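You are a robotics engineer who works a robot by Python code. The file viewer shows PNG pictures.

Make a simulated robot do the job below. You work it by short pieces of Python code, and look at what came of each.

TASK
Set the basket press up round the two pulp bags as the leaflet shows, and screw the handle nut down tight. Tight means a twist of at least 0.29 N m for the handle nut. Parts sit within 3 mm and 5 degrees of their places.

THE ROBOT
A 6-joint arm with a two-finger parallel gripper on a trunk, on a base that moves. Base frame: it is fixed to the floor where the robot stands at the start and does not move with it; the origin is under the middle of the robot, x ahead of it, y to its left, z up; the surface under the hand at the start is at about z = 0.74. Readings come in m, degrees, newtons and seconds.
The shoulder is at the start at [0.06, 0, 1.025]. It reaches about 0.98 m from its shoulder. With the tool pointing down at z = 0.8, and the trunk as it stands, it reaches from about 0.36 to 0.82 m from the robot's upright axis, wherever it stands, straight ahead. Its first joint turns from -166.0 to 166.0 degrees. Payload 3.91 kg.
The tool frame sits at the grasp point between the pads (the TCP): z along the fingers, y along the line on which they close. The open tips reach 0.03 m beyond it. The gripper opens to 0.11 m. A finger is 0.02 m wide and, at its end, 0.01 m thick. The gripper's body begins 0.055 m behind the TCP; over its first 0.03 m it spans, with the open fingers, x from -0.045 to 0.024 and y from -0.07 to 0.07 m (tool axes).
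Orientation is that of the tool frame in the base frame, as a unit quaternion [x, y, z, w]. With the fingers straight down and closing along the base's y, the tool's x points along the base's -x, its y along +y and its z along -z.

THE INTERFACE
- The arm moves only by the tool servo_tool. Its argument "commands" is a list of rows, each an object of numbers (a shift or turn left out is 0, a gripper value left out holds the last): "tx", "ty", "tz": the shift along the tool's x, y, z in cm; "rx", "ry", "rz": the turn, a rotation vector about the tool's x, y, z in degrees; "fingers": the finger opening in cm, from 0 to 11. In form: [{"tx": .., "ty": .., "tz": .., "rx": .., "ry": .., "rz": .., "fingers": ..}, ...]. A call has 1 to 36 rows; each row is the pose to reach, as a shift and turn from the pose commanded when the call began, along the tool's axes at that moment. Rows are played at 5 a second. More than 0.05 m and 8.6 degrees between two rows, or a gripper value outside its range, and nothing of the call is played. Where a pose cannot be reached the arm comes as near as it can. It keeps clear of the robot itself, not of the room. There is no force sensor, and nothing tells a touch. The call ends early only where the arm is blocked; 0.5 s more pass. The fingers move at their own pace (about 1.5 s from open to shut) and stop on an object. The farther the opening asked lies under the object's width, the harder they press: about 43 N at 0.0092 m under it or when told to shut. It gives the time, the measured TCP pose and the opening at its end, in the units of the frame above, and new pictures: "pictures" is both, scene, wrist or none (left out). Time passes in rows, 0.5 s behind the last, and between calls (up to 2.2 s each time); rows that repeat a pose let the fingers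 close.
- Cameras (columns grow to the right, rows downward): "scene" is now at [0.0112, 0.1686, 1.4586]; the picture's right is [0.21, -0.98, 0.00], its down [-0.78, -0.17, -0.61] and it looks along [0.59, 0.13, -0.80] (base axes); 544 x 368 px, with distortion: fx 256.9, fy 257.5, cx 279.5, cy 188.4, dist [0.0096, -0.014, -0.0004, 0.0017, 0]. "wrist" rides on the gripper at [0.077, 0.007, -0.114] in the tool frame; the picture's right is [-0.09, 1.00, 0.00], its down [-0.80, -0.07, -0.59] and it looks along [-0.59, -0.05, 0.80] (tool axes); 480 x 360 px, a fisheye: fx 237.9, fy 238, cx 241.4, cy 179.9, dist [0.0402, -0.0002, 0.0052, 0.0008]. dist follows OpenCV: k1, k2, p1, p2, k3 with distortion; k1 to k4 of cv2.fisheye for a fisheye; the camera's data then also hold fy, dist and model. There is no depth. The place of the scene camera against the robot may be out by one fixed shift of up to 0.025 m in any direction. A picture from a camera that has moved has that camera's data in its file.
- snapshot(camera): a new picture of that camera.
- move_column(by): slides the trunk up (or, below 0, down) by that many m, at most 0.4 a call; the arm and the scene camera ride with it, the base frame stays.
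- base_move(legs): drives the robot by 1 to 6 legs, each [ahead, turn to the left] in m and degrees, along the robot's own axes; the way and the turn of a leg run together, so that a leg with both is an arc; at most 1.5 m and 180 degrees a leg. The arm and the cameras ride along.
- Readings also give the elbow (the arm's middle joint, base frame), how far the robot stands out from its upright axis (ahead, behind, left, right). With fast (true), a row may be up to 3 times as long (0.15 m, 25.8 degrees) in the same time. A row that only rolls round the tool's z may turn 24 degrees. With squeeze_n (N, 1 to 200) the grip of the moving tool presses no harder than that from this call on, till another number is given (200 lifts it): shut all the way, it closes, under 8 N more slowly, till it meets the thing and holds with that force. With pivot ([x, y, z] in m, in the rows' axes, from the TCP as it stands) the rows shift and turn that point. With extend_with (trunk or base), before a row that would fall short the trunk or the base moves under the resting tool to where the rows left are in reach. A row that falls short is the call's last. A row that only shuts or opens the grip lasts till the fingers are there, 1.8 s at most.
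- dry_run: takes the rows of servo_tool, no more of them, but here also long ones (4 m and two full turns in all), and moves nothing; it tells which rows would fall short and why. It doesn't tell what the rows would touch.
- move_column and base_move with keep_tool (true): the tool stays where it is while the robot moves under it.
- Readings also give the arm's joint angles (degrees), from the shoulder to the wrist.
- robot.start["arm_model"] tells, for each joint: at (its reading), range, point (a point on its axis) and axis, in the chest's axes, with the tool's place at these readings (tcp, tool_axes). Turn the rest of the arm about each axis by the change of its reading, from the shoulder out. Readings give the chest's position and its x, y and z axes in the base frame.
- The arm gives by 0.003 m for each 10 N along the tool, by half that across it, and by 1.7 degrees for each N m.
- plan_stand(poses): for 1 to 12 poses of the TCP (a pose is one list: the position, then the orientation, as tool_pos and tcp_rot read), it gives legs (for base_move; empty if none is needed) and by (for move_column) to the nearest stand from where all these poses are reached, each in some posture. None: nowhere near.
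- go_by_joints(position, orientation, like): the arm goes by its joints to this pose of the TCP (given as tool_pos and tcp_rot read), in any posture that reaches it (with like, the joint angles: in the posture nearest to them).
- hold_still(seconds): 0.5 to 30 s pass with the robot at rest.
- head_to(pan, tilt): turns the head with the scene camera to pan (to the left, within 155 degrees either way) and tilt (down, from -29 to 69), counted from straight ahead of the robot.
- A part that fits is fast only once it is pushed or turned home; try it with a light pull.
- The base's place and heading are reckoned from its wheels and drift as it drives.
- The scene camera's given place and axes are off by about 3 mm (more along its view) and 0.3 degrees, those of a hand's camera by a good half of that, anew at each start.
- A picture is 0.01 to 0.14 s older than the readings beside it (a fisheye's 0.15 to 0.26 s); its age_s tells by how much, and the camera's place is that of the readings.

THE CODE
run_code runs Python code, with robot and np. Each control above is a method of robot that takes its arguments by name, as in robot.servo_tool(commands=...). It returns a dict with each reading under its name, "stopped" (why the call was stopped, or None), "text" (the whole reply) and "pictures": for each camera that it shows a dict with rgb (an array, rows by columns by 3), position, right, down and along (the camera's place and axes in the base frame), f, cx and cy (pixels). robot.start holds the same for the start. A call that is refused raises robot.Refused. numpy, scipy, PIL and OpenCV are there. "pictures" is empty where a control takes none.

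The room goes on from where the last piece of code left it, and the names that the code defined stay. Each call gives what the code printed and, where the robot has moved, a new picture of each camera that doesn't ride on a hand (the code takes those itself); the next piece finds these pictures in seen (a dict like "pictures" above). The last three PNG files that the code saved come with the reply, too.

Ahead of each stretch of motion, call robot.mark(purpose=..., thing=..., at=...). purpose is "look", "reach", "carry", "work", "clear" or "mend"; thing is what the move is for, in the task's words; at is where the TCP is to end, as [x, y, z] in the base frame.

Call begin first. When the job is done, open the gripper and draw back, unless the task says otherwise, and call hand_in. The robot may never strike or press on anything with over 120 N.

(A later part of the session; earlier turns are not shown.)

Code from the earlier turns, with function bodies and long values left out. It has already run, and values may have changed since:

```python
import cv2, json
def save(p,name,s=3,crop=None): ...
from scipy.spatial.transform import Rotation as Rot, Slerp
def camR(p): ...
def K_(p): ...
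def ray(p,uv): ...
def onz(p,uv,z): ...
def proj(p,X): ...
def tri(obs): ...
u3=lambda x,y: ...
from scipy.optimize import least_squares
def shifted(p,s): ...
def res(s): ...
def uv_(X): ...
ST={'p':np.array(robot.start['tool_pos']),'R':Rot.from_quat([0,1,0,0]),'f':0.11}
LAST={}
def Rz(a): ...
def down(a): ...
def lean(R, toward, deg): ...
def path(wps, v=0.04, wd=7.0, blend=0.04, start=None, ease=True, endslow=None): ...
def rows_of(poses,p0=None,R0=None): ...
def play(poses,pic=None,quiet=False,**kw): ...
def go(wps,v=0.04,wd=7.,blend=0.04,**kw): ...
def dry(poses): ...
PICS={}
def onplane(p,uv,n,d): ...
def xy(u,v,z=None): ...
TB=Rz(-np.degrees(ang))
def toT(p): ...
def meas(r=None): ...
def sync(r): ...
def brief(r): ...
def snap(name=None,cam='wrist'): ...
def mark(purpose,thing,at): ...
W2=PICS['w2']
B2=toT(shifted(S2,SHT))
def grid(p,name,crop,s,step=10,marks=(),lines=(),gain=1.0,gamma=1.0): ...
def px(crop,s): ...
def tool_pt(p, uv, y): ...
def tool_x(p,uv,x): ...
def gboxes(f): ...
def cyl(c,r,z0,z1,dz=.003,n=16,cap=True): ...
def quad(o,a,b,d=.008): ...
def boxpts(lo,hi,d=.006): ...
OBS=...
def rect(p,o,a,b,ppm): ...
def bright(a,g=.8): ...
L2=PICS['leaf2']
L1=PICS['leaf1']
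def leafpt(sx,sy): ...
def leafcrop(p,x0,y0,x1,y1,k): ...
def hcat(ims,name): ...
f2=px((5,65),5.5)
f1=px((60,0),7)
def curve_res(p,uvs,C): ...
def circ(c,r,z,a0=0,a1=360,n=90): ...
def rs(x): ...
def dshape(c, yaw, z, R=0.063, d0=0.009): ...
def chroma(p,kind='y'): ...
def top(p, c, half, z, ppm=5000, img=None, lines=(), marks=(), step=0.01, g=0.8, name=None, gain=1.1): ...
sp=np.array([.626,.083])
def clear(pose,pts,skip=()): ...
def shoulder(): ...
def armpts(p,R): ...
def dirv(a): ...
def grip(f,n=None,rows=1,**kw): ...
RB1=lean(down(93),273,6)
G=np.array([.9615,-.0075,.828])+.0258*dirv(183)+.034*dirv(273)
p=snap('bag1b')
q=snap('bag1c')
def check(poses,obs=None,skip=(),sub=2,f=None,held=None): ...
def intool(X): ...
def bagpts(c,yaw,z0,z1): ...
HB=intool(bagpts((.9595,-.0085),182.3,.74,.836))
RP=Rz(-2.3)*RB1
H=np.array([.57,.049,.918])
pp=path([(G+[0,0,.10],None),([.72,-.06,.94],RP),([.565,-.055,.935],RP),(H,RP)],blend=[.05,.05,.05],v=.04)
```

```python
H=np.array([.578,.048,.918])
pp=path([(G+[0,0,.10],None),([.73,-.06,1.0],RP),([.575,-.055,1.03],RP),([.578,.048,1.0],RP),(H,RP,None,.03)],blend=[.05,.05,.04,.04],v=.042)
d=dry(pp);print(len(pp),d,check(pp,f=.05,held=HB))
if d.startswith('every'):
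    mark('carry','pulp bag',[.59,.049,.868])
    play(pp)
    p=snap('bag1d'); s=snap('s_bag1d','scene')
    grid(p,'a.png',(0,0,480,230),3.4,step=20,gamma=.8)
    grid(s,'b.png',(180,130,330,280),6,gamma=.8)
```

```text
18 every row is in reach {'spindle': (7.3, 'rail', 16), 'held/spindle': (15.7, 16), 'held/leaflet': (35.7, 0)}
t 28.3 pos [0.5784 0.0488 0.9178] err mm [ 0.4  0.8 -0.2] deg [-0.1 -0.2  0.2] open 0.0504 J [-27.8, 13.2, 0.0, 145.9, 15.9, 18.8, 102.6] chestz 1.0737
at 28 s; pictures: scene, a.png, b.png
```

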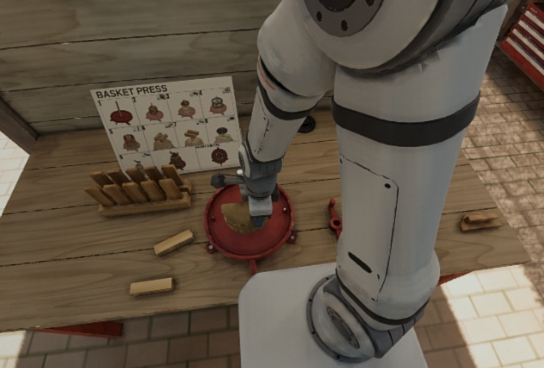

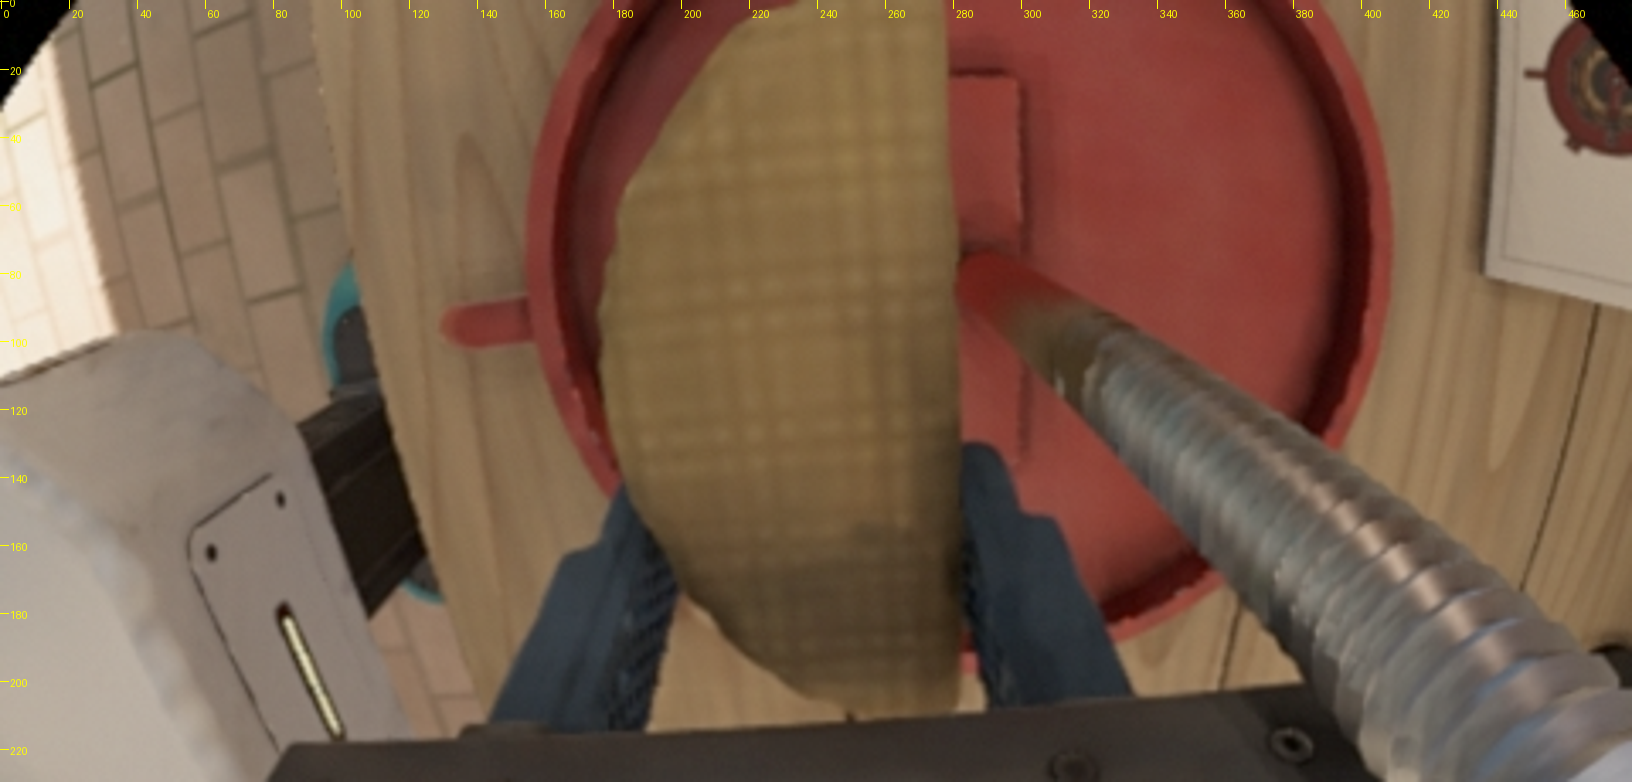

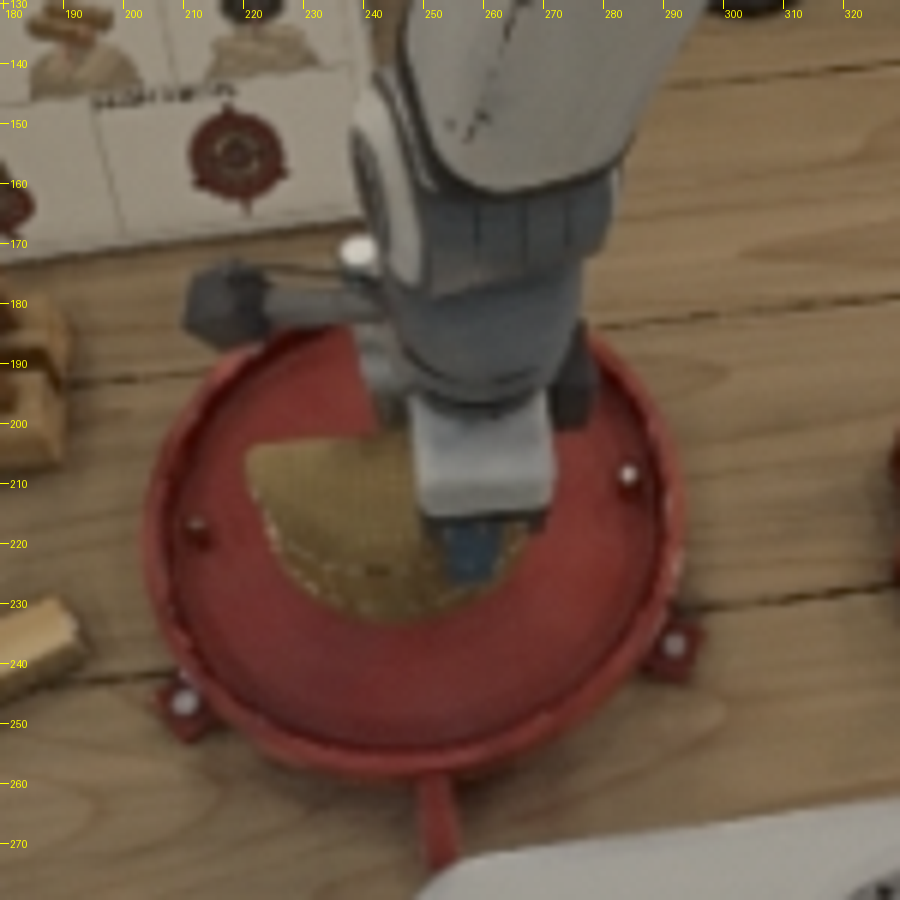

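```python
from scipy.ndimage import map_coordinates
def lum(p,sig=.6): return np.log(cv2.GaussianBlur(p['rgb'].astype(np.float32).mean(2),(0,0),sig)+4)
def edges(p,C,img,w=3,sign=0,thr=.02,mask=None):
    # strongest gradient across the projected curve C; returns pixel points
    q=proj(p,C); t=np.gradient(q,axis=0); t/=np.linalg.norm(t,axis=1)[:,None]+1e-9; n=np.c_[-t[:,1],t[:,0]]
    s=np.arange(-w-.5,w+.51,.25); out=[]
    for a,nn in zip(q,n):
        if not(3<a[0]<img.shape[1]-4 and 2<a[1]<img.shape[0]-4): continue
        if mask is not None and not mask(a): continue
        P=a+s[:,None]*nn; v=map_coordinates(img,[P[:,1],P[:,0]],order=3 if False else 1); g=v[4:]-v[:-4]; ss=s[2:-2]
        g=np.abs(g) if sign==0 else g*sign; i=g.argmax()
        if g[i]<thr or i in(0,len(g)-1): continue
        lo=i;hi=i
        while lo>0 and g[lo-1]>.6*g[i]: lo-=1
        while hi<len(g)-1 and g[hi+1]>.6*g[i]: hi+=1
        ww=g[lo:hi+1]-.6*g[i]; out.append(a+nn*(ss[lo:hi+1]@ww/ww.sum()))
    return np.array(out).reshape(-1,2)
D=PICS['bag1d']; Ba=PICS['bag1a']; f34=px((0,0),3.4)
print(D['position'])
for e in ([(1020,262),(1150,330),(1300,420),(1450,540),(1560,635)],[(960,315),(1060,395),(1200,520),(1300,640),(1360,730)]):
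    d=ray(D,[f34(*q) for q in e]); print(np.degrees(np.arctan2(d[:,1],d[:,0])))
hcat([top(D,(.628,.083),.16,.80,2500,step=.02),top(W2,(.628,.083),.16,.80,2500,step=.02)],'a.png')
hcat([top(D,(.628,.083),(.04,.08),.785,5000),top(W2,(.628,.083),(.04,.08),.785,5000)],'b.png')
```

```text
[0.5828 0.1149 1.0402]
[-26.845  -26.6825 -26.666  -27.8182 -28.1549]
[-49.8882 -45.5522 -43.2586 -43.724  -44.5524]
at 28 s; pictures: a.png, b.png
```

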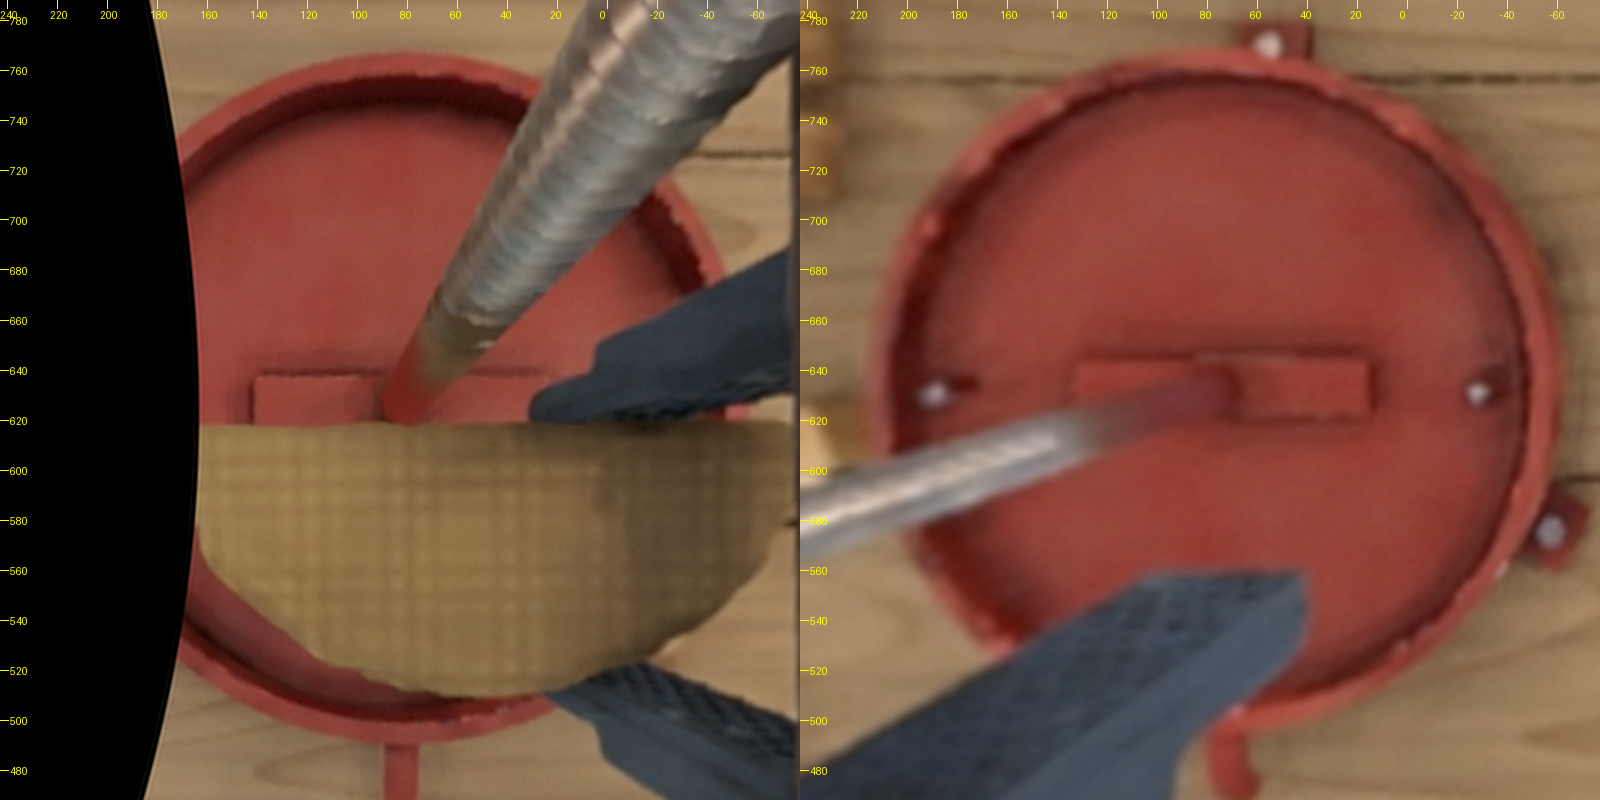

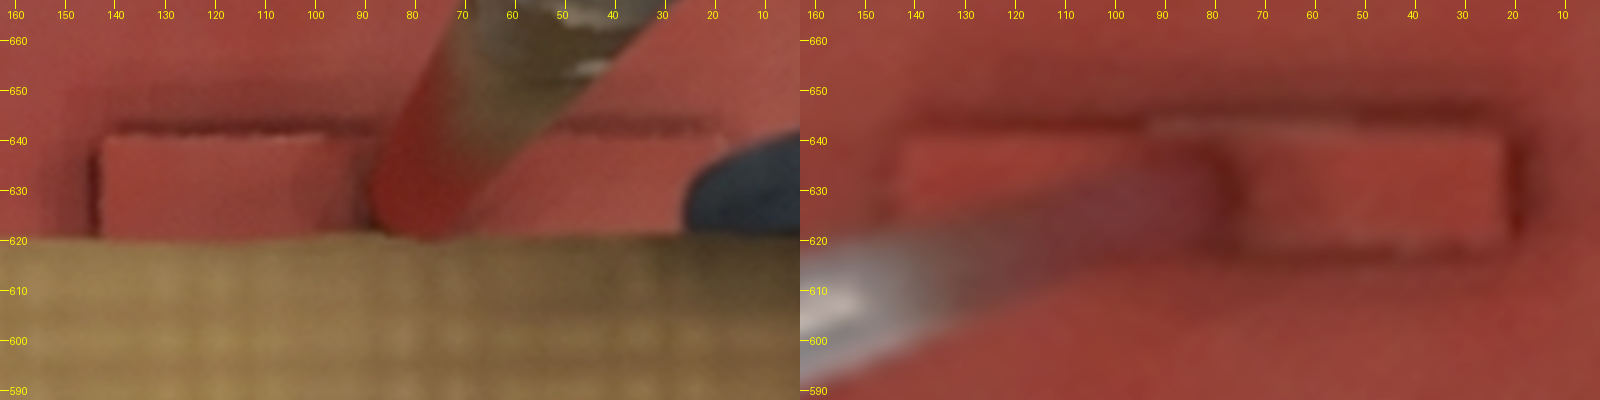

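```python
print('seam top',onz(Ba,[px((60,0),4.5)(817,70),px((60,0),4.5)(873,780)],.74))
print('L1',onplane(L1,[f1(10,121),f1(150,97)],[1,0,0],.9372))
print('L2',onplane(L2,[f2(10,220),f2(150,190)],[1,0,0],.9372))
print('W2',onplane(W2,[u3(372,10),u3(398,140),u3(418,250)],[1,0,0],.9372))
print('D seam',onz(D,[f34(1597,315),f34(1552,490),f34(1524,580),f34(1237,610),f34(1222,680)],.74))
print('Ba seam',onz(Ba,[px((60,0),4.5)(187,50),px((60,0),4.5)(245,400),px((60,0),4.5)(320,720)],.74))
print('W2 seam',onz(W2,[u3(640,10),u3(660,190),u3(675,330)],.74))
print('scene seams',onz(B2,[u3(900,545),u3(1000,533),u3(900,690),u3(980,684)],.74))
hcat([top(D,(.585,.082),(.05,.08),.922,5000,img=chroma(D)),top(PICS['bag1c'],(.935,-.007),(.05,.08),.832,5000,img=chroma(PICS['bag1c']))],'b.png')
```

```text
seam top [[ 0.9378  0.0797  0.74  ]
 [ 0.9375 -0.1356  0.74  ]]
L1 [[ 0.9372 -0.1272  0.7342]
 [ 0.9372 -0.0769  0.7371]]
L2 [[ 0.9372 -0.1452  0.7385]
 [ 0.9372 -0.0806  0.7404]]
W2 [[ 0.9372 -0.2522  0.7522]
 [ 0.9372 -0.1596  0.7507]
 [ 0.9372 -0.0802  0.7585]]
D seam [[ 0.947   0.0766  0.74  ]
 [ 0.9453 -0.015   0.74  ]
 [ 0.9457 -0.0675  0.74  ]
 [ 0.7611 -0.0742  0.74  ]
 [ 0.7614 -0.1141  0.74  ]]
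Ba seam [[ 0.7548  0.1235  0.74  ]
 [ 0.7546  0.0121  0.74  ]
 [ 0.7529 -0.0973  0.74  ]]
W2 seam [[ 0.7625 -0.2172  0.74  ]
 [ 0.7627 -0.0941  0.74  ]
 [ 0.7637  0.01    0.74  ]]
scene seams [[ 0.7624 -0.0964  0.74  ]
 [ 0.7642 -0.2171  0.74  ]
 [ 0.5822 -0.0657  0.74  ]
 [ 0.5783 -0.1506  0.74  ]]
at 28 s; pictures: b.png
```

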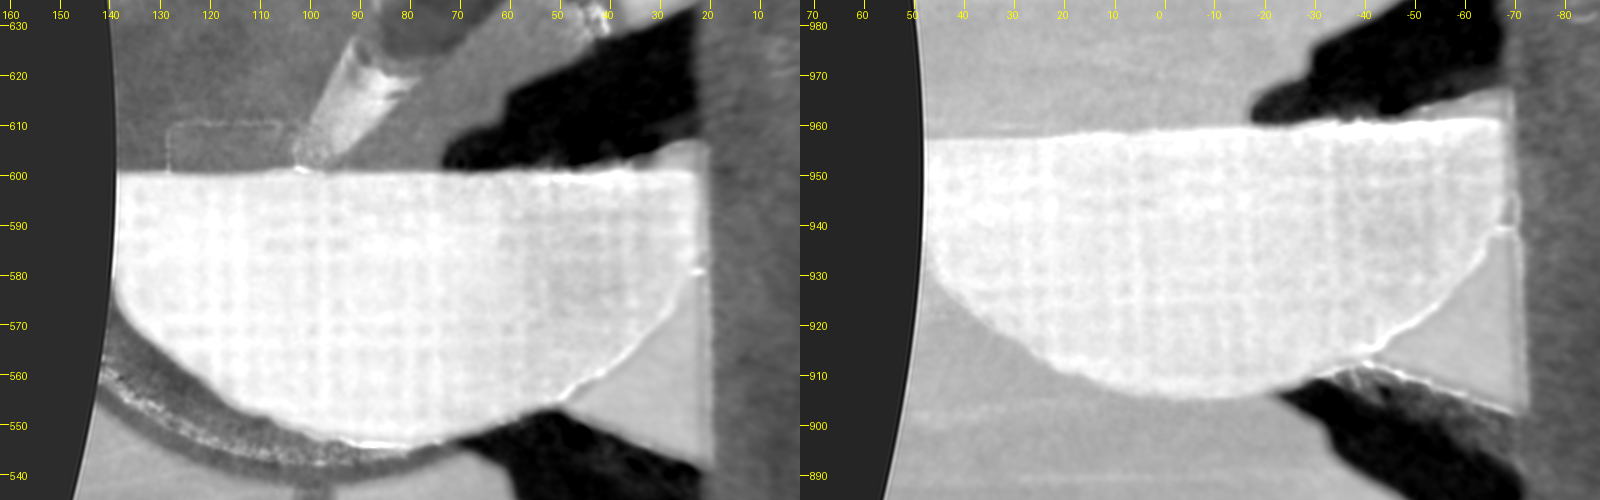

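```python
Bb=PICS['bag1b']
ims=[top(x,(.85,-.03),(.29,.25),.745,1100,step=.05) for x in (W2,Ba,D)]
hcat(ims,'a.png')
ims=[top(x,(.85,-.03),(.29,.25),.745,1100,step=.05) for x in (L1,L2,Bb)]
hcat(ims,'b.png')
```

```text
at 28 s; pictures: a.png, b.png
```

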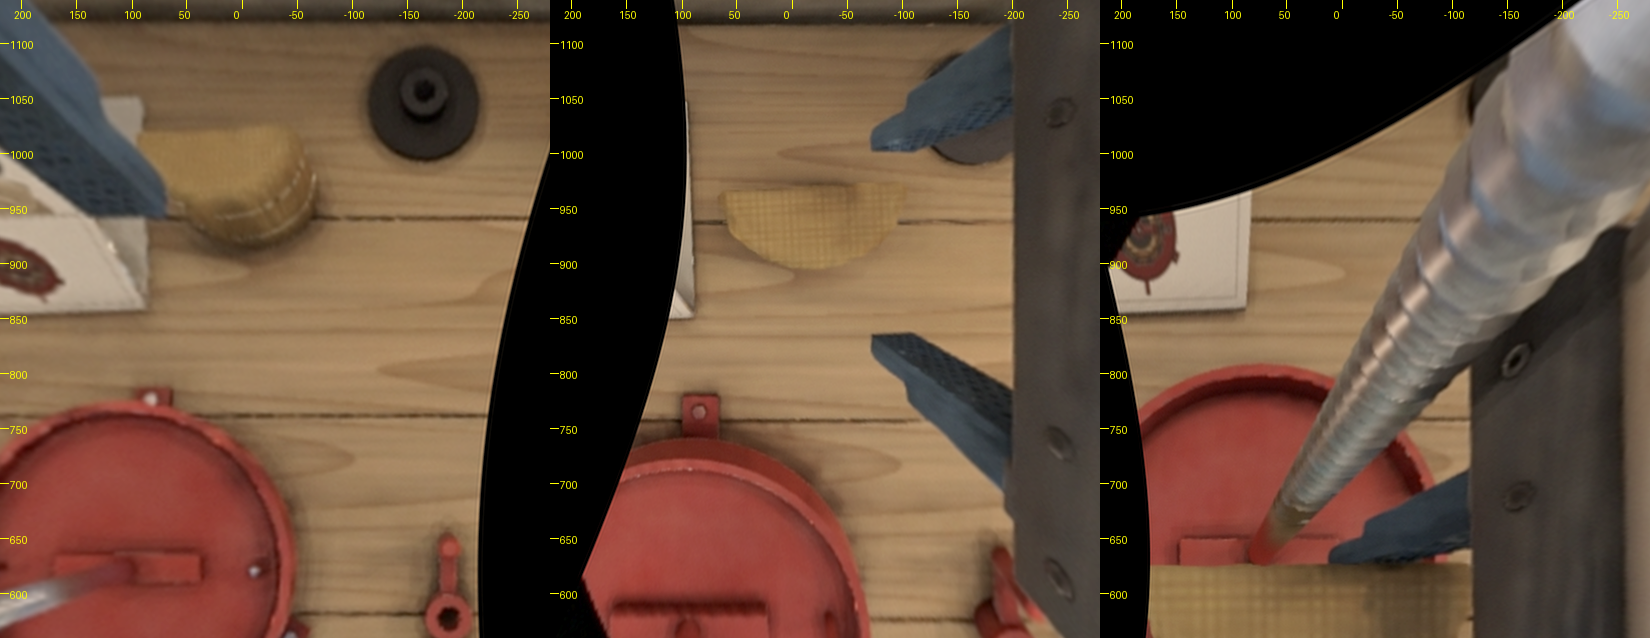

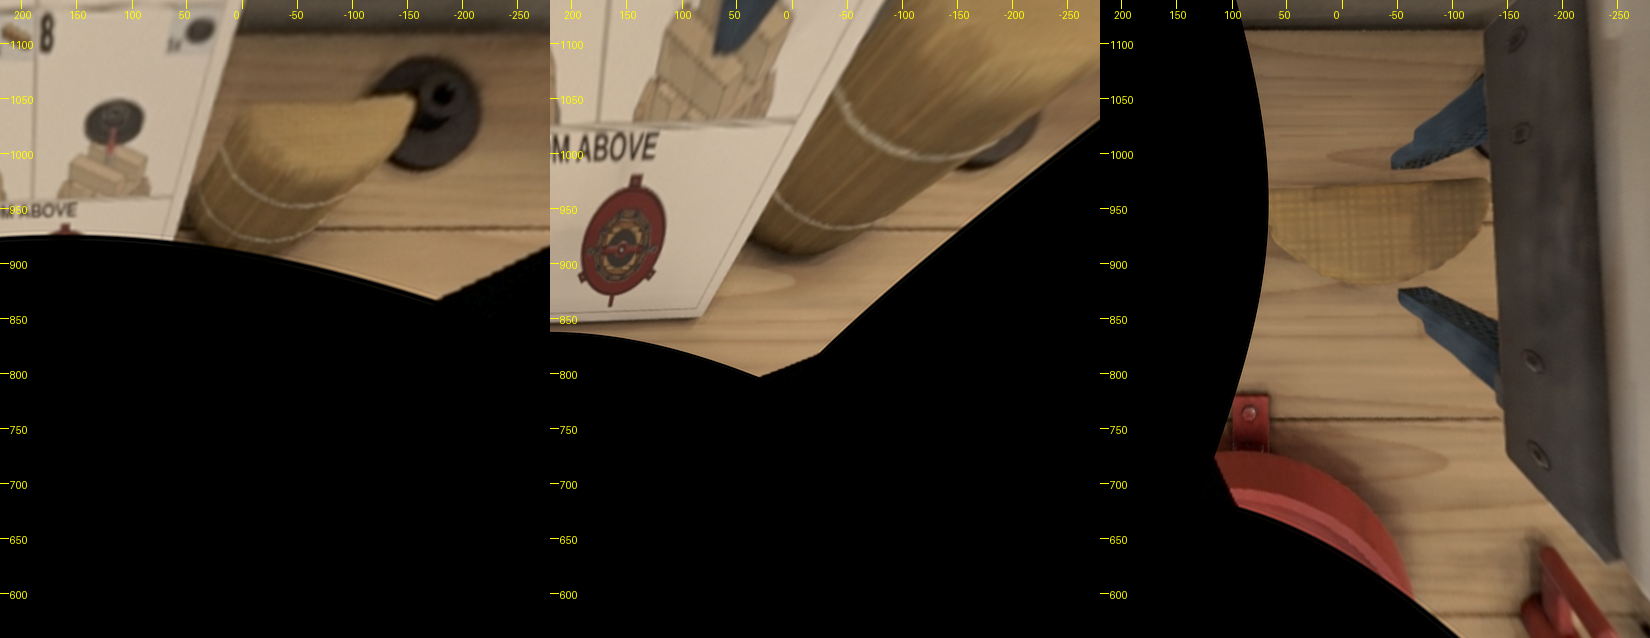

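```python
from scipy.ndimage import minimum_filter, gaussian_filter
def tablemask(p):
    a=cv2.GaussianBlur(p['rgb'].astype(np.float32),(0,0),1.2)+3
    rg=np.log(a[...,0]/a[...,1]);gb=np.log(a[...,1]/a[...,2])
    m=(rg>.16)&(rg<.36)&(gb>.17)&(gb<.47)&(a.mean(2)>35)
    m[205:]=False; m[:2]=False; m[:,:2]=False; m[:,-2:]=False
    return m
PPM=1000
def tmap(p,z):
    o=(1.10,.75,z);a=(0,-1.48,0);b=(-.69,0,0)
    q=dict(p); q['rgb']=np.log(p['rgb'].astype(np.float32).mean(2)+5); I=rect(q,o,a,b,PPM)
    q['rgb']=tablemask(p).astype(np.float32); M=rect(q,o,a,b,PPM)>.9
    h,w=M.shape; vv,uu=np.meshgrid(.75-(np.arange(w)+.5)/PPM,1.10-(np.arange(h)+.5)/PPM)
    X=np.dstack([uu,vv,np.full_like(uu,z)])-p['position']; dist=np.linalg.norm(X,axis=2)
    M&=(X@p['along']/dist>.4)&(-X[...,2]/dist>.5)
    Mf=M.astype(np.float32); I=gaussian_filter(I*Mf,1.2)/np.maximum(gaussian_filter(Mf,1.2),1e-3)-gaussian_filter(I*Mf,6)/np.maximum(gaussian_filter(Mf,6),1e-3)
    return (I*Mf).astype(np.float32),M
def matches(pa,pb,A,B,z,hs=18,sr=10):
    (Ia,Ma),(Ib,Mb)=A,B; ok=(minimum_filter(Ma,2*hs+5))&(minimum_filter(Mb,2*hs+13)); out=[]
    for y in range(hs+sr,Ia.shape[0]-hs-sr,14):
        for x in range(hs+sr,Ia.shape[1]-hs-sr,14):
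            if not ok[y,x]: continue
            t=Ia[y-hs:y+hs+1,x-hs:x+hs+1]
            if t.std()<.012: continue
            c=cv2.matchTemplate(Ib[y-hs-sr:y+hs+sr+1,x-hs-sr:x+hs+sr+1],t,cv2.TM_CCOEFF_NORMED); i,j=np.unravel_index(c.argmax(),c.shape)
            if c[i,j]<.85 or i in(0,2*sr): continue
            edge=j in(0,2*sr)
            if edge:
                j=sr;i=int(c[:,j].argmax())
                if i in(0,2*sr): continue
            H=-np.array([[c[i+1,j]-2*c[i,j]+c[i-1,j],(c[i+1,j+1]-c[i+1,j-1]-c[i-1,j+1]+c[i-1,j-1])/4],[0,c[i,j+1]-2*c[i,j]+c[i,j-1]]]);H[1,0]=H[0,1]
            di=(c[i+1,j]-c[i-1,j])/2/H[0,0]; ev,V=np.linalg.eigh(H)
            wt=np.sqrt(np.maximum(ev,0)/(1.02-c[i,j])); wt=np.minimum(wt,1.)
            if edge or ev[0]<.006: wt[0]=0
            Xa=np.array([1.10-(y+.5)/PPM,.75-(x+.5)/PPM,z]); Xb=Xa-np.array([i-sr+di,j-sr,0])/PPM
            out.append((proj(pa,Xa),proj(pb,Xb),(V*wt).T))
    return out
def corr(p,m,e=None):
    # m: mount error (rotvec deg in camera axes, shift mm in camera axes); e: the picture's own error (bench axes)
    q=dict(p); R=camR(p); pos=p['position']+R@(np.array(m[3:6])/1000); R=R@Rot.from_rotvec(np.radians(m[:3])).as_matrix()
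    if e is not None: R=Rot.from_rotvec(np.radians(e[:3])).as_matrix()@R; pos=pos+np.array(e[3:6])/1000
    q['position']=pos; q['right'],q['down'],q['along']=R.T
    if len(m)>6: q['f']=p['f']*(1+m[6]/100); q['fy']=p['fy']*(1+m[6]/100)
    return q
TM={};MT={}
def addmatches(names,z=.743):
    for n in names:
        if n not in TM: TM[n]=tmap(PICS[n],z)
    for i,a in enumerate(names):
        for b in names[i+1:]:
            if (a,b) not in MT: MT[(a,b)]=matches(PICS[a],PICS[b],TM[a],TM[b],z)
NAMES=['w2','leaf1','leaf2','bag1a','bag1b','bag1d']
addmatches(NAMES); print({k:(len(v),sum(np.linalg.norm(x[2][0])>0 for x in v)) for k,v in MT.items()})
def BA(names,pts=(),sp=.8,sr=.1,verbose=True):
    n=len(names)
    def res(x):
        m=x[:6];z=.74+x[6]/1000;C={k:corr(PICS[k],m,x[7+6*i:13+6*i]) for i,k in enumerate(names)}
        o=[m[:3]/.2,m[3:]/1.8,x[7:].reshape(-1,6)[:,:3].ravel()/sr,x[7:].reshape(-1,6)[:,3:].ravel()/sp]
        for (a,b),L in MT.items():
            if a in C and b in C and L:
                d=(np.atleast_2d(onz(C[a],[l[0] for l in L],z))-np.atleast_2d(onz(C[b],[l[1] for l in L],z)))[:,:2]*1000
                o.append(np.einsum('nij,nj->ni',np.array([l[2] for l in L]),d).ravel()/.6/max(1,len(L)/15)**.5)
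        for obs in pts:
            ob=[(C[k],uv) for k,uv in obs if k in C]
            if len(ob)>1:
                X,_=tri(ob); o.append(np.concatenate([proj(p,X)-uv for p,uv in ob])/.5)
        return np.concatenate(o)
    o=least_squares(res,np.zeros(7+6*n),loss='soft_l1',diff_step=None,x_scale=1.)
    cov=np.linalg.inv(o.jac.T@o.jac)
    if verbose:
        print('mount',o.x[:6],'+-',np.sqrt(np.diag(cov))[:6],'table z',.74+o.x[6]/1000,'+-',np.sqrt(cov[6,6]),'rms',np.sqrt(np.mean(o.fun**2)))
        for i,k in enumerate(names): print(k,np.round(o.x[7+6*i:13+6*i],2))
    return o.x
x=BA(NAMES)
```

```text
{('w2', 'leaf1'): (6, np.int64(0)), ('w2', 'leaf2'): (12, np.int64(2)), ('w2', 'bag1a'): (152, np.int64(18)), ('w2', 'bag1b'): (63, np.int64(8)), ('w2', 'bag1d'): (20, np.int64(2)), ('leaf1', 'leaf2'): (0, 0), ('leaf1', 'bag1a'): (9, np.int64(0)), ('leaf1', 'bag1b'): (1, np.int64(0)), ('leaf1', 'bag1d'): (0, 0), ('leaf2', 'bag1a'): (13, np.int64(0)), ('leaf2', 'bag1b'): (8, np.int64(0)), ('leaf2', 'bag1d'): (11, np.int64(3)), ('bag1a', 'bag1b'): (84, np.int64(14)), ('bag1a', 'bag1d'): (11, np.int64(0)), ('bag1b', 'bag1d'): (6, np.int64(0))}
mount [ 0.0571 -0.0548 -0.0523  2.1324 -0.0237  4.9693] +- [0.1191 0.1061 0.1337 0.8788 1.2537 1.3986] table z 0.7411155133820493 +- 2.117140319666136 rms 0.2352449890308606
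w2 [-0.    0.06  0.15 -0.56  0.02  0.41]
leaf1 [-0.   -0.05 -0.    0.32 -0.03  0.21]
leaf2 [-0.01  0.01 -0.02  0.02 -0.27 -0.01]
bag1a [ 0.06  0.03 -0.02 -0.35  0.32 -1.74]
bag1b [-0.   -0.03 -0.02  0.78  0.28  2.34]
bag1d [-0.    0.05 -0.03 -0.11 -0.32 -0.87]
at 28 s; pictures: none, as the robot has not moved
```

```python
camT=np.mean([PICS[k]['tool'][1].inv().apply(PICS[k]['position']-PICS[k]['tool'][0]) for k in ['w2','leaf1','leaf2','bag1a','bag1b','bag1c','bag1d']],0)
camRT=Rot.concatenate([PICS[k]['tool'][1].inv()*Rot.from_matrix(camR(PICS[k])) for k in ['w2','leaf1','leaf2','bag1a','bag1b','bag1c','bag1d']]).mean()
print(camT,camRT.as_matrix().T)
def toolcam(p):
    q=dict(p); q['position']=camT.copy(); q['right'],q['down'],q['along']=camRT.as_matrix().T; return q
fa=px((70,110),8);fb=px((300,110),8)
q=toolcam(W2)
for n,uvs,y in [('L front',[fa(680,272),fa(505,560),fa(330,850)],-.055),('L back',[fa(738,440),fa(645,650),fa(553,855)],-.055),('R front',[fb(190,165),fb(375,440),fb(555,725)],.055),('R back',[fb(168,350),fb(268,550),fb(365,745)],.055)]:
    print(n,onplane(q,uvs,[0,1,0],y)[:,[0,2]].ravel())
def fingerlines(f):
    L=[]
    for s in(1,-1):
        L+=[[(.01,s*f/2,-.05),(.01,s*f/2,.03),(-.01,s*f/2,.03),(-.01,s*f/2,-.05)],[(.01,s*f/2,.03),(.01,s*(f/2+.01),.03),(.01,s*(f/2+.01),0)]]
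    return L+[[(.024,-.058,-.055),(.024,.058,-.055)]]
hcat([grid(toolcam(W2),None,(85,115,185,225),8,gamma=.7,lines=fingerlines(.11)),grid(toolcam(W2),None,(310,115,410,225),8,gamma=.7,lines=fingerlines(.11))],'a.png')
hcat([grid(toolcam(Ba),None,(110,115,210,225),8,gamma=.6,lines=fingerlines(.078)),grid(toolcam(Ba),None,(285,115,385,225),8,gamma=.6,lines=fingerlines(.078))],'b.png')
```

```text
[ 0.0779  0.0069 -0.1146] [[-0.0884  0.9961 -0.0005]
 [-0.8007 -0.0714 -0.5948]
 [-0.5925 -0.0521  0.8039]]
L front [ 0.0147  0.0173  0.0147 -0.0218  0.0156 -0.0494]
L back [-0.0023  0.0185 -0.0031 -0.0091 -0.003  -0.0309]
R front [ 0.0112  0.0242  0.0116 -0.018   0.0122 -0.0463]
R back [-0.0071  0.0252 -0.0077 -0.0035 -0.0075 -0.0258]
at 28 s; pictures: a.png, b.png
```

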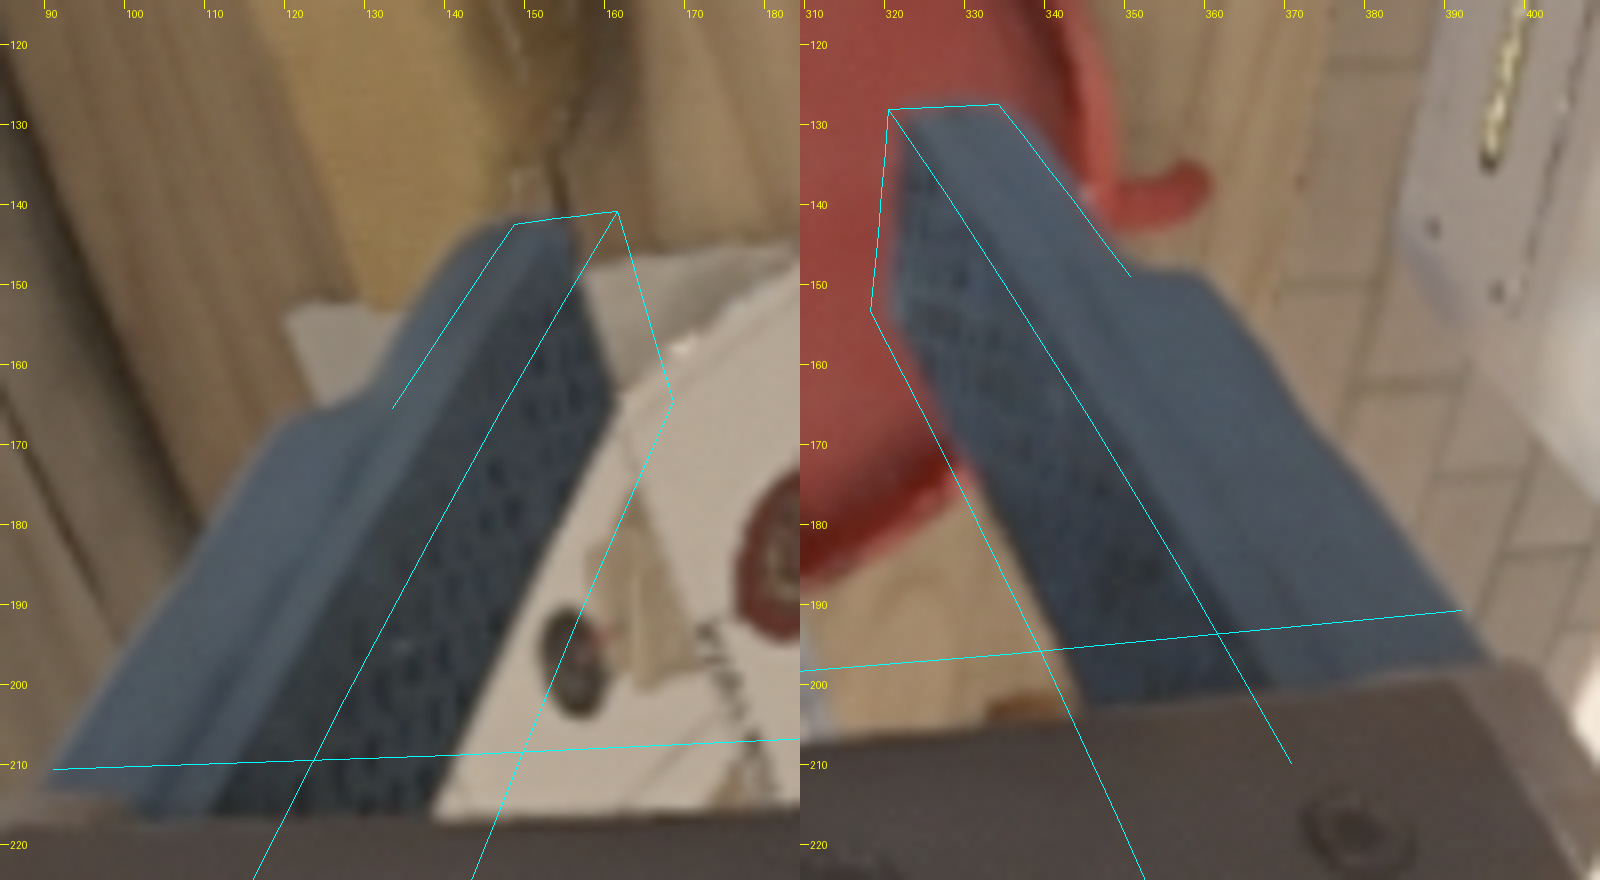

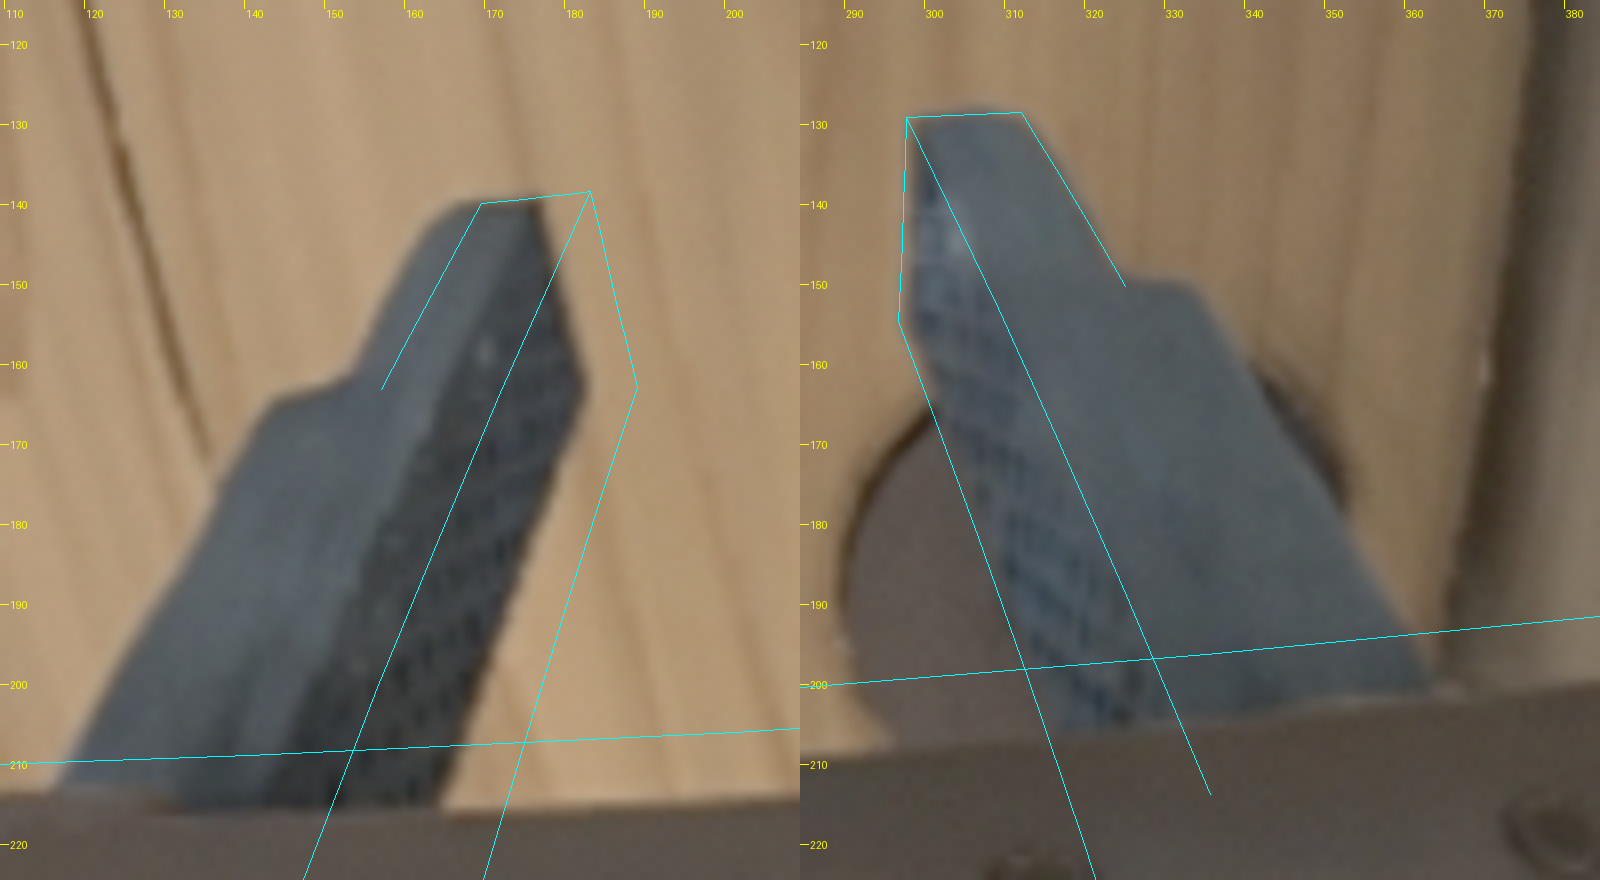

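```python
FO=[]
for f,cl,cr,pts in [(.11,(85,115),(310,115),[(568,220),(618,408),(207,820),(432,815),(905,103),(890,315),(1275,690),(1085,710)]),(.078,(110,115),(285,115),[(542,200),(590,385),(268,810),(443,808),(912,113),(908,320),(1145,720),(1065,730)])]:
    for k,(x_,y_) in enumerate(pts):
        s=-1 if k<4 else 1; uv=px(cl if k<4 else cr,8)(x_-(0 if k<4 else 800),y_)
        FO.append((f,s,1 if k%2==0 else -1,k%4<2,np.array(uv)))
RAW=PICS  # pictures keep their listed data; cor() applies the mount
def fres(m,g):
    q=corr(toolcam(W2),m); w=.01+g[0]/1000; zt=.03+g[1]/1000; o=[g[0]/.5,g[1]/1.,g[2]/.4]
    for f,s,sx,tip,uv in FO:
        y=s*(f/2+g[2]/1000)
        if tip: o+=list((proj(q,(sx*w,y,zt))-uv)/.7)
        else: o+=[curve_res(q,uv[None],np.linspace((sx*w,y,-.07),(sx*w,y,.03),30))[0]/.7]
    return np.array(o)
o=least_squares(lambda x:np.r_[fres(x[:6],x[6:]),x[:3]/.2,x[3:6]/[2,2,5]],np.zeros(9)); print(o.x,np.round(o.fun,1))
def BA(names,pts=(),sp=.8,sr=.1,verbose=True):
    n=len(names)
    def res(x):
        m=x[:6];z=.74+x[6]/1000;E=x[10:].reshape(-1,6);C={k:corr(PICS[k],m,E[i]) for i,k in enumerate(names)}
        o=[m[:3]/.2,m[3:]/[2,2,5],E[:,:3].ravel()/sr,E[:,3:].ravel()/sp,fres(m,x[7:10])*.7]
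        for (a,b),L in MT.items():
            if a in C and b in C and L:
                d=(np.atleast_2d(onz(C[a],[l[0] for l in L],z))-np.atleast_2d(onz(C[b],[l[1] for l in L],z)))[:,:2]*1000
                o.append(np.einsum('nij,nj->ni',np.array([l[2] for l in L]),d).ravel()/.4/max(1,len(L)/15)**.5)
        for obs in pts:
            ob=[(C[k],uv) for k,uv in obs if k in C]
            if len(ob)>1:
                X,_=tri(ob); o.append(np.concatenate([proj(p,X)-uv for p,uv in ob])/.5)
        return np.concatenate(o)
    o=least_squares(res,np.zeros(10+6*n),loss='soft_l1')
    cov=np.linalg.inv(o.jac.T@o.jac)
    if verbose:
        print('mount',o.x[:6],'+-',np.sqrt(np.diag(cov))[:6],'table z',.74+o.x[6]/1000,'+-',np.sqrt(cov[6,6]),'fing',o.x[7:10],'rms',np.sqrt(np.mean(o.fun**2)))
        for i,k in enumerate(names): print(k,np.round(o.x[10+6*i:16+6*i],2))
    return o.x
x=BA(NAMES); MOUNT=x[:6]; ERR={k:x[10+6*i:16+6*i] for i,k in enumerate(NAMES)}
def cor(n,own=True):
    p=PICS[n] if isinstance(n,str) else n
    return corr(p,MOUNT,ERR.get(n) if own and isinstance(n,str) else None)
print('true cam in tool',corr(toolcam(W2),MOUNT)['position'])
hcat([top(cor('bag1d'),(.628,.083),(.04,.08),.785,5000),top(cor('w2'),(.628,.083),(.04,.08),.785,5000)],'a.png')
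hcat([top(cor('bag1d'),(.628,.083),.16,.795,2500,step=.02),top(cor('w2'),(.628,.083),.16,.795,2500,step=.02)],'b.png')
hcat([top(cor('bag1d'),(.585,.082),(.05,.08),.922,5000,img=chroma(D)),top(cor('bag1a'),(.935,-.007),(.05,.08),.832,5000,img=chroma(Ba))],'c.png')
```

```text
[-0.1338 -0.2599 -0.0132  2.5917 -1.5031  8.9153 -0.7595 -0.5432 -0.0974] [-1.5 -0.5 -0.2 -0.7  0.   0.6 -0.6 -0.6  0.1 -0.2  1.2 -0.8 -1.2  1.6 -0.   0.3 -0.2  0.5  0.7  1.1 -0.3 -0.3  1.1 -0.9 -0.1 -5.3  2.8 -0.7 -1.3
 -0.1  1.3 -0.8  1.8]
mount [ 0.1113 -0.1267  0.0087  2.1797 -0.4726  6.421 ] +- [0.0976 0.0966 0.1112 0.3163 0.7648 1.1453] table z 0.7398562133669199 +- 1.5287553850262094 fing [-0.5168 -0.5461  0.7071] rms 0.3280601559057202
w2 [ 0.02  0.07  0.16 -0.72  0.09  0.55]
leaf1 [ 0.01 -0.03 -0.03  0.2  -0.04  0.18]
leaf2 [-0.02  0.04 -0.04 -0.39 -0.55 -0.17]
bag1a [ 0.08  0.02 -0.   -0.13  0.27 -1.54]
bag1b [-0.01 -0.04 -0.01  0.93  0.43  2.56]
bag1d [ 0.    0.03 -0.02  0.22 -0.24 -0.67]
true cam in tool [ 0.0743  0.0088 -0.1092]
at 28 s; pictures: a.png, b.png, c.png
```

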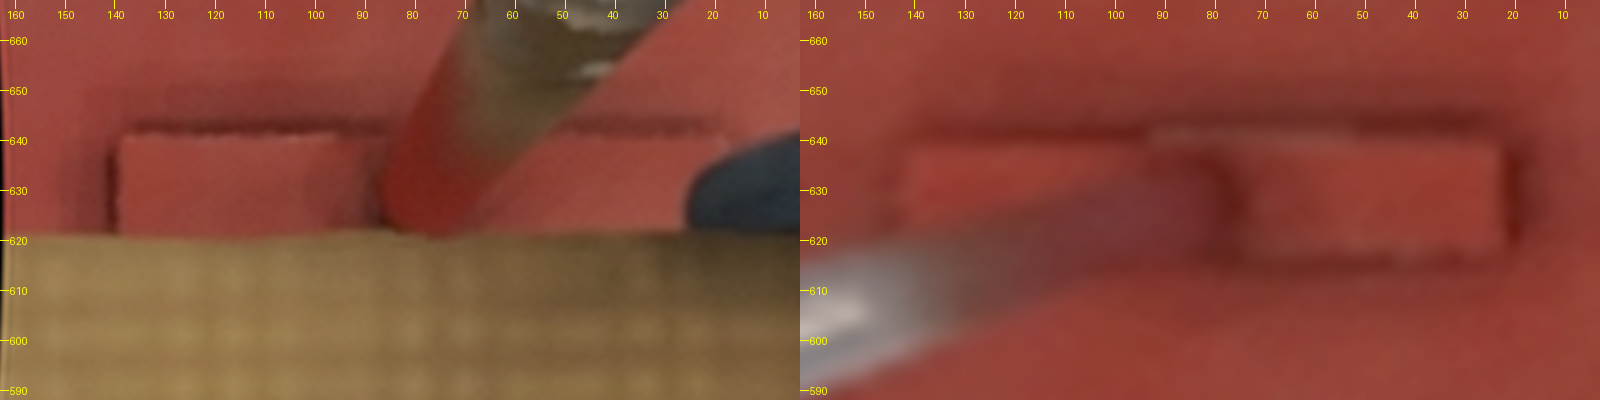

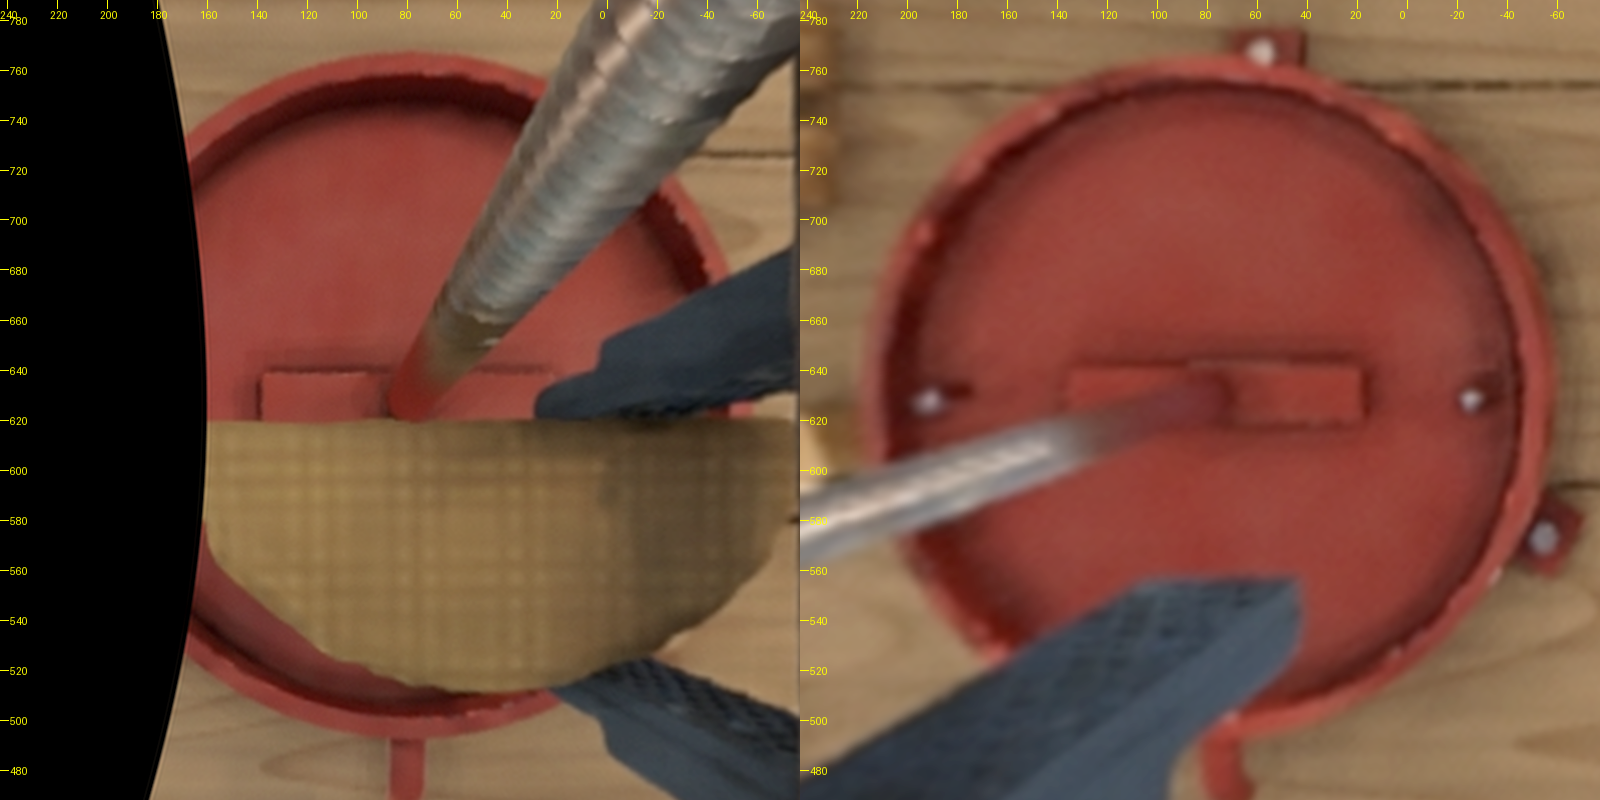

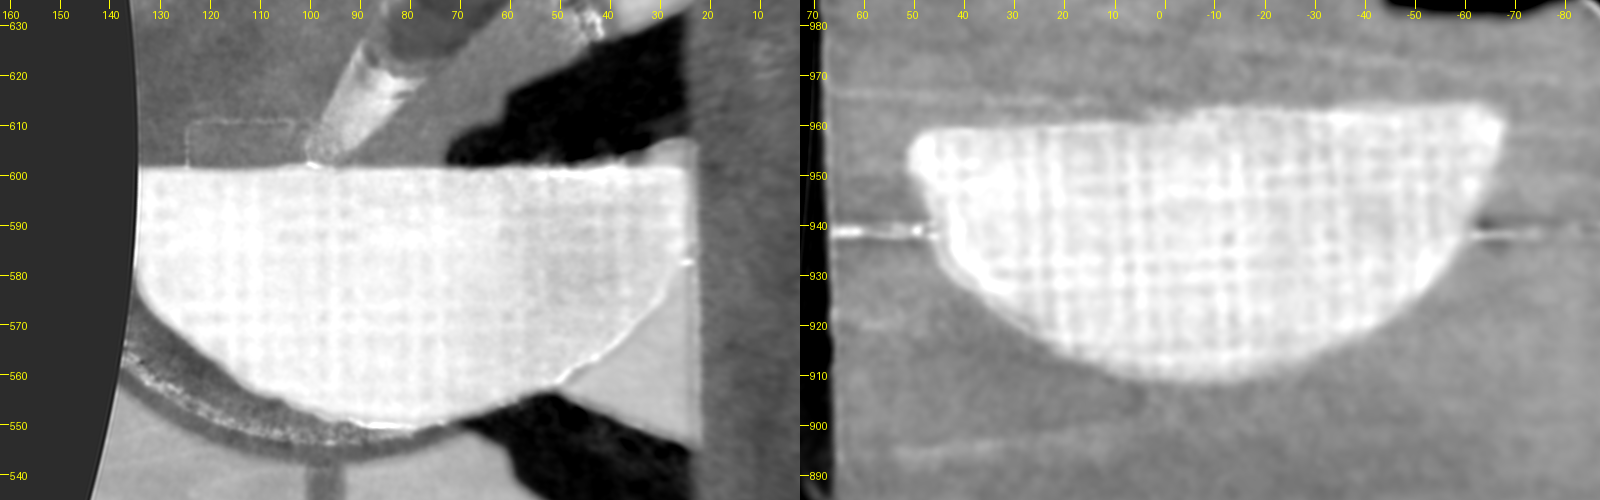

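```python
PC=np.array([.6293,.080]); OBS['spindle']=cyl(PC,.0085,.79,1.03)
PB=np.array([.593,.046,.8655])
pp=path([([.589,.046,.89],None),([.5895,.046,.868],None,None,.012),(PB,None,None,.004)],v=.02,blend=[.01,.002])
print(len(pp),check(pp,f=.05))
mark('carry','pulp bag',PB)
play(pp)
p=snap('bag1e')
hcat([grid(D,None,(150,0,400,230),3.2,step=20),grid(p,None,(150,0,400,230),3.2,step=20)],'a.png')
hcat([top(cor('bag1e'),(.60,.08),(.05,.08),.870,5000,img=chroma(p)),top(cor('bag1e'),(.628,.08),(.05,.08),.789,5000)],'b.png')
```

```text
6 {'spindle': (5.0, 'rail', 0)}
t 29.8 pos [0.5896 0.0455 0.87  ] err mm [-3.4 -0.5  4.5] deg [0.1 0.1 0.2] open 0.0504 J [-26.0, 23.1, 0.0, 144.9, 30.6, 10.9, 85.7] chestz 1.0734
at 30 s; pictures: scene, a.png, b.png
```

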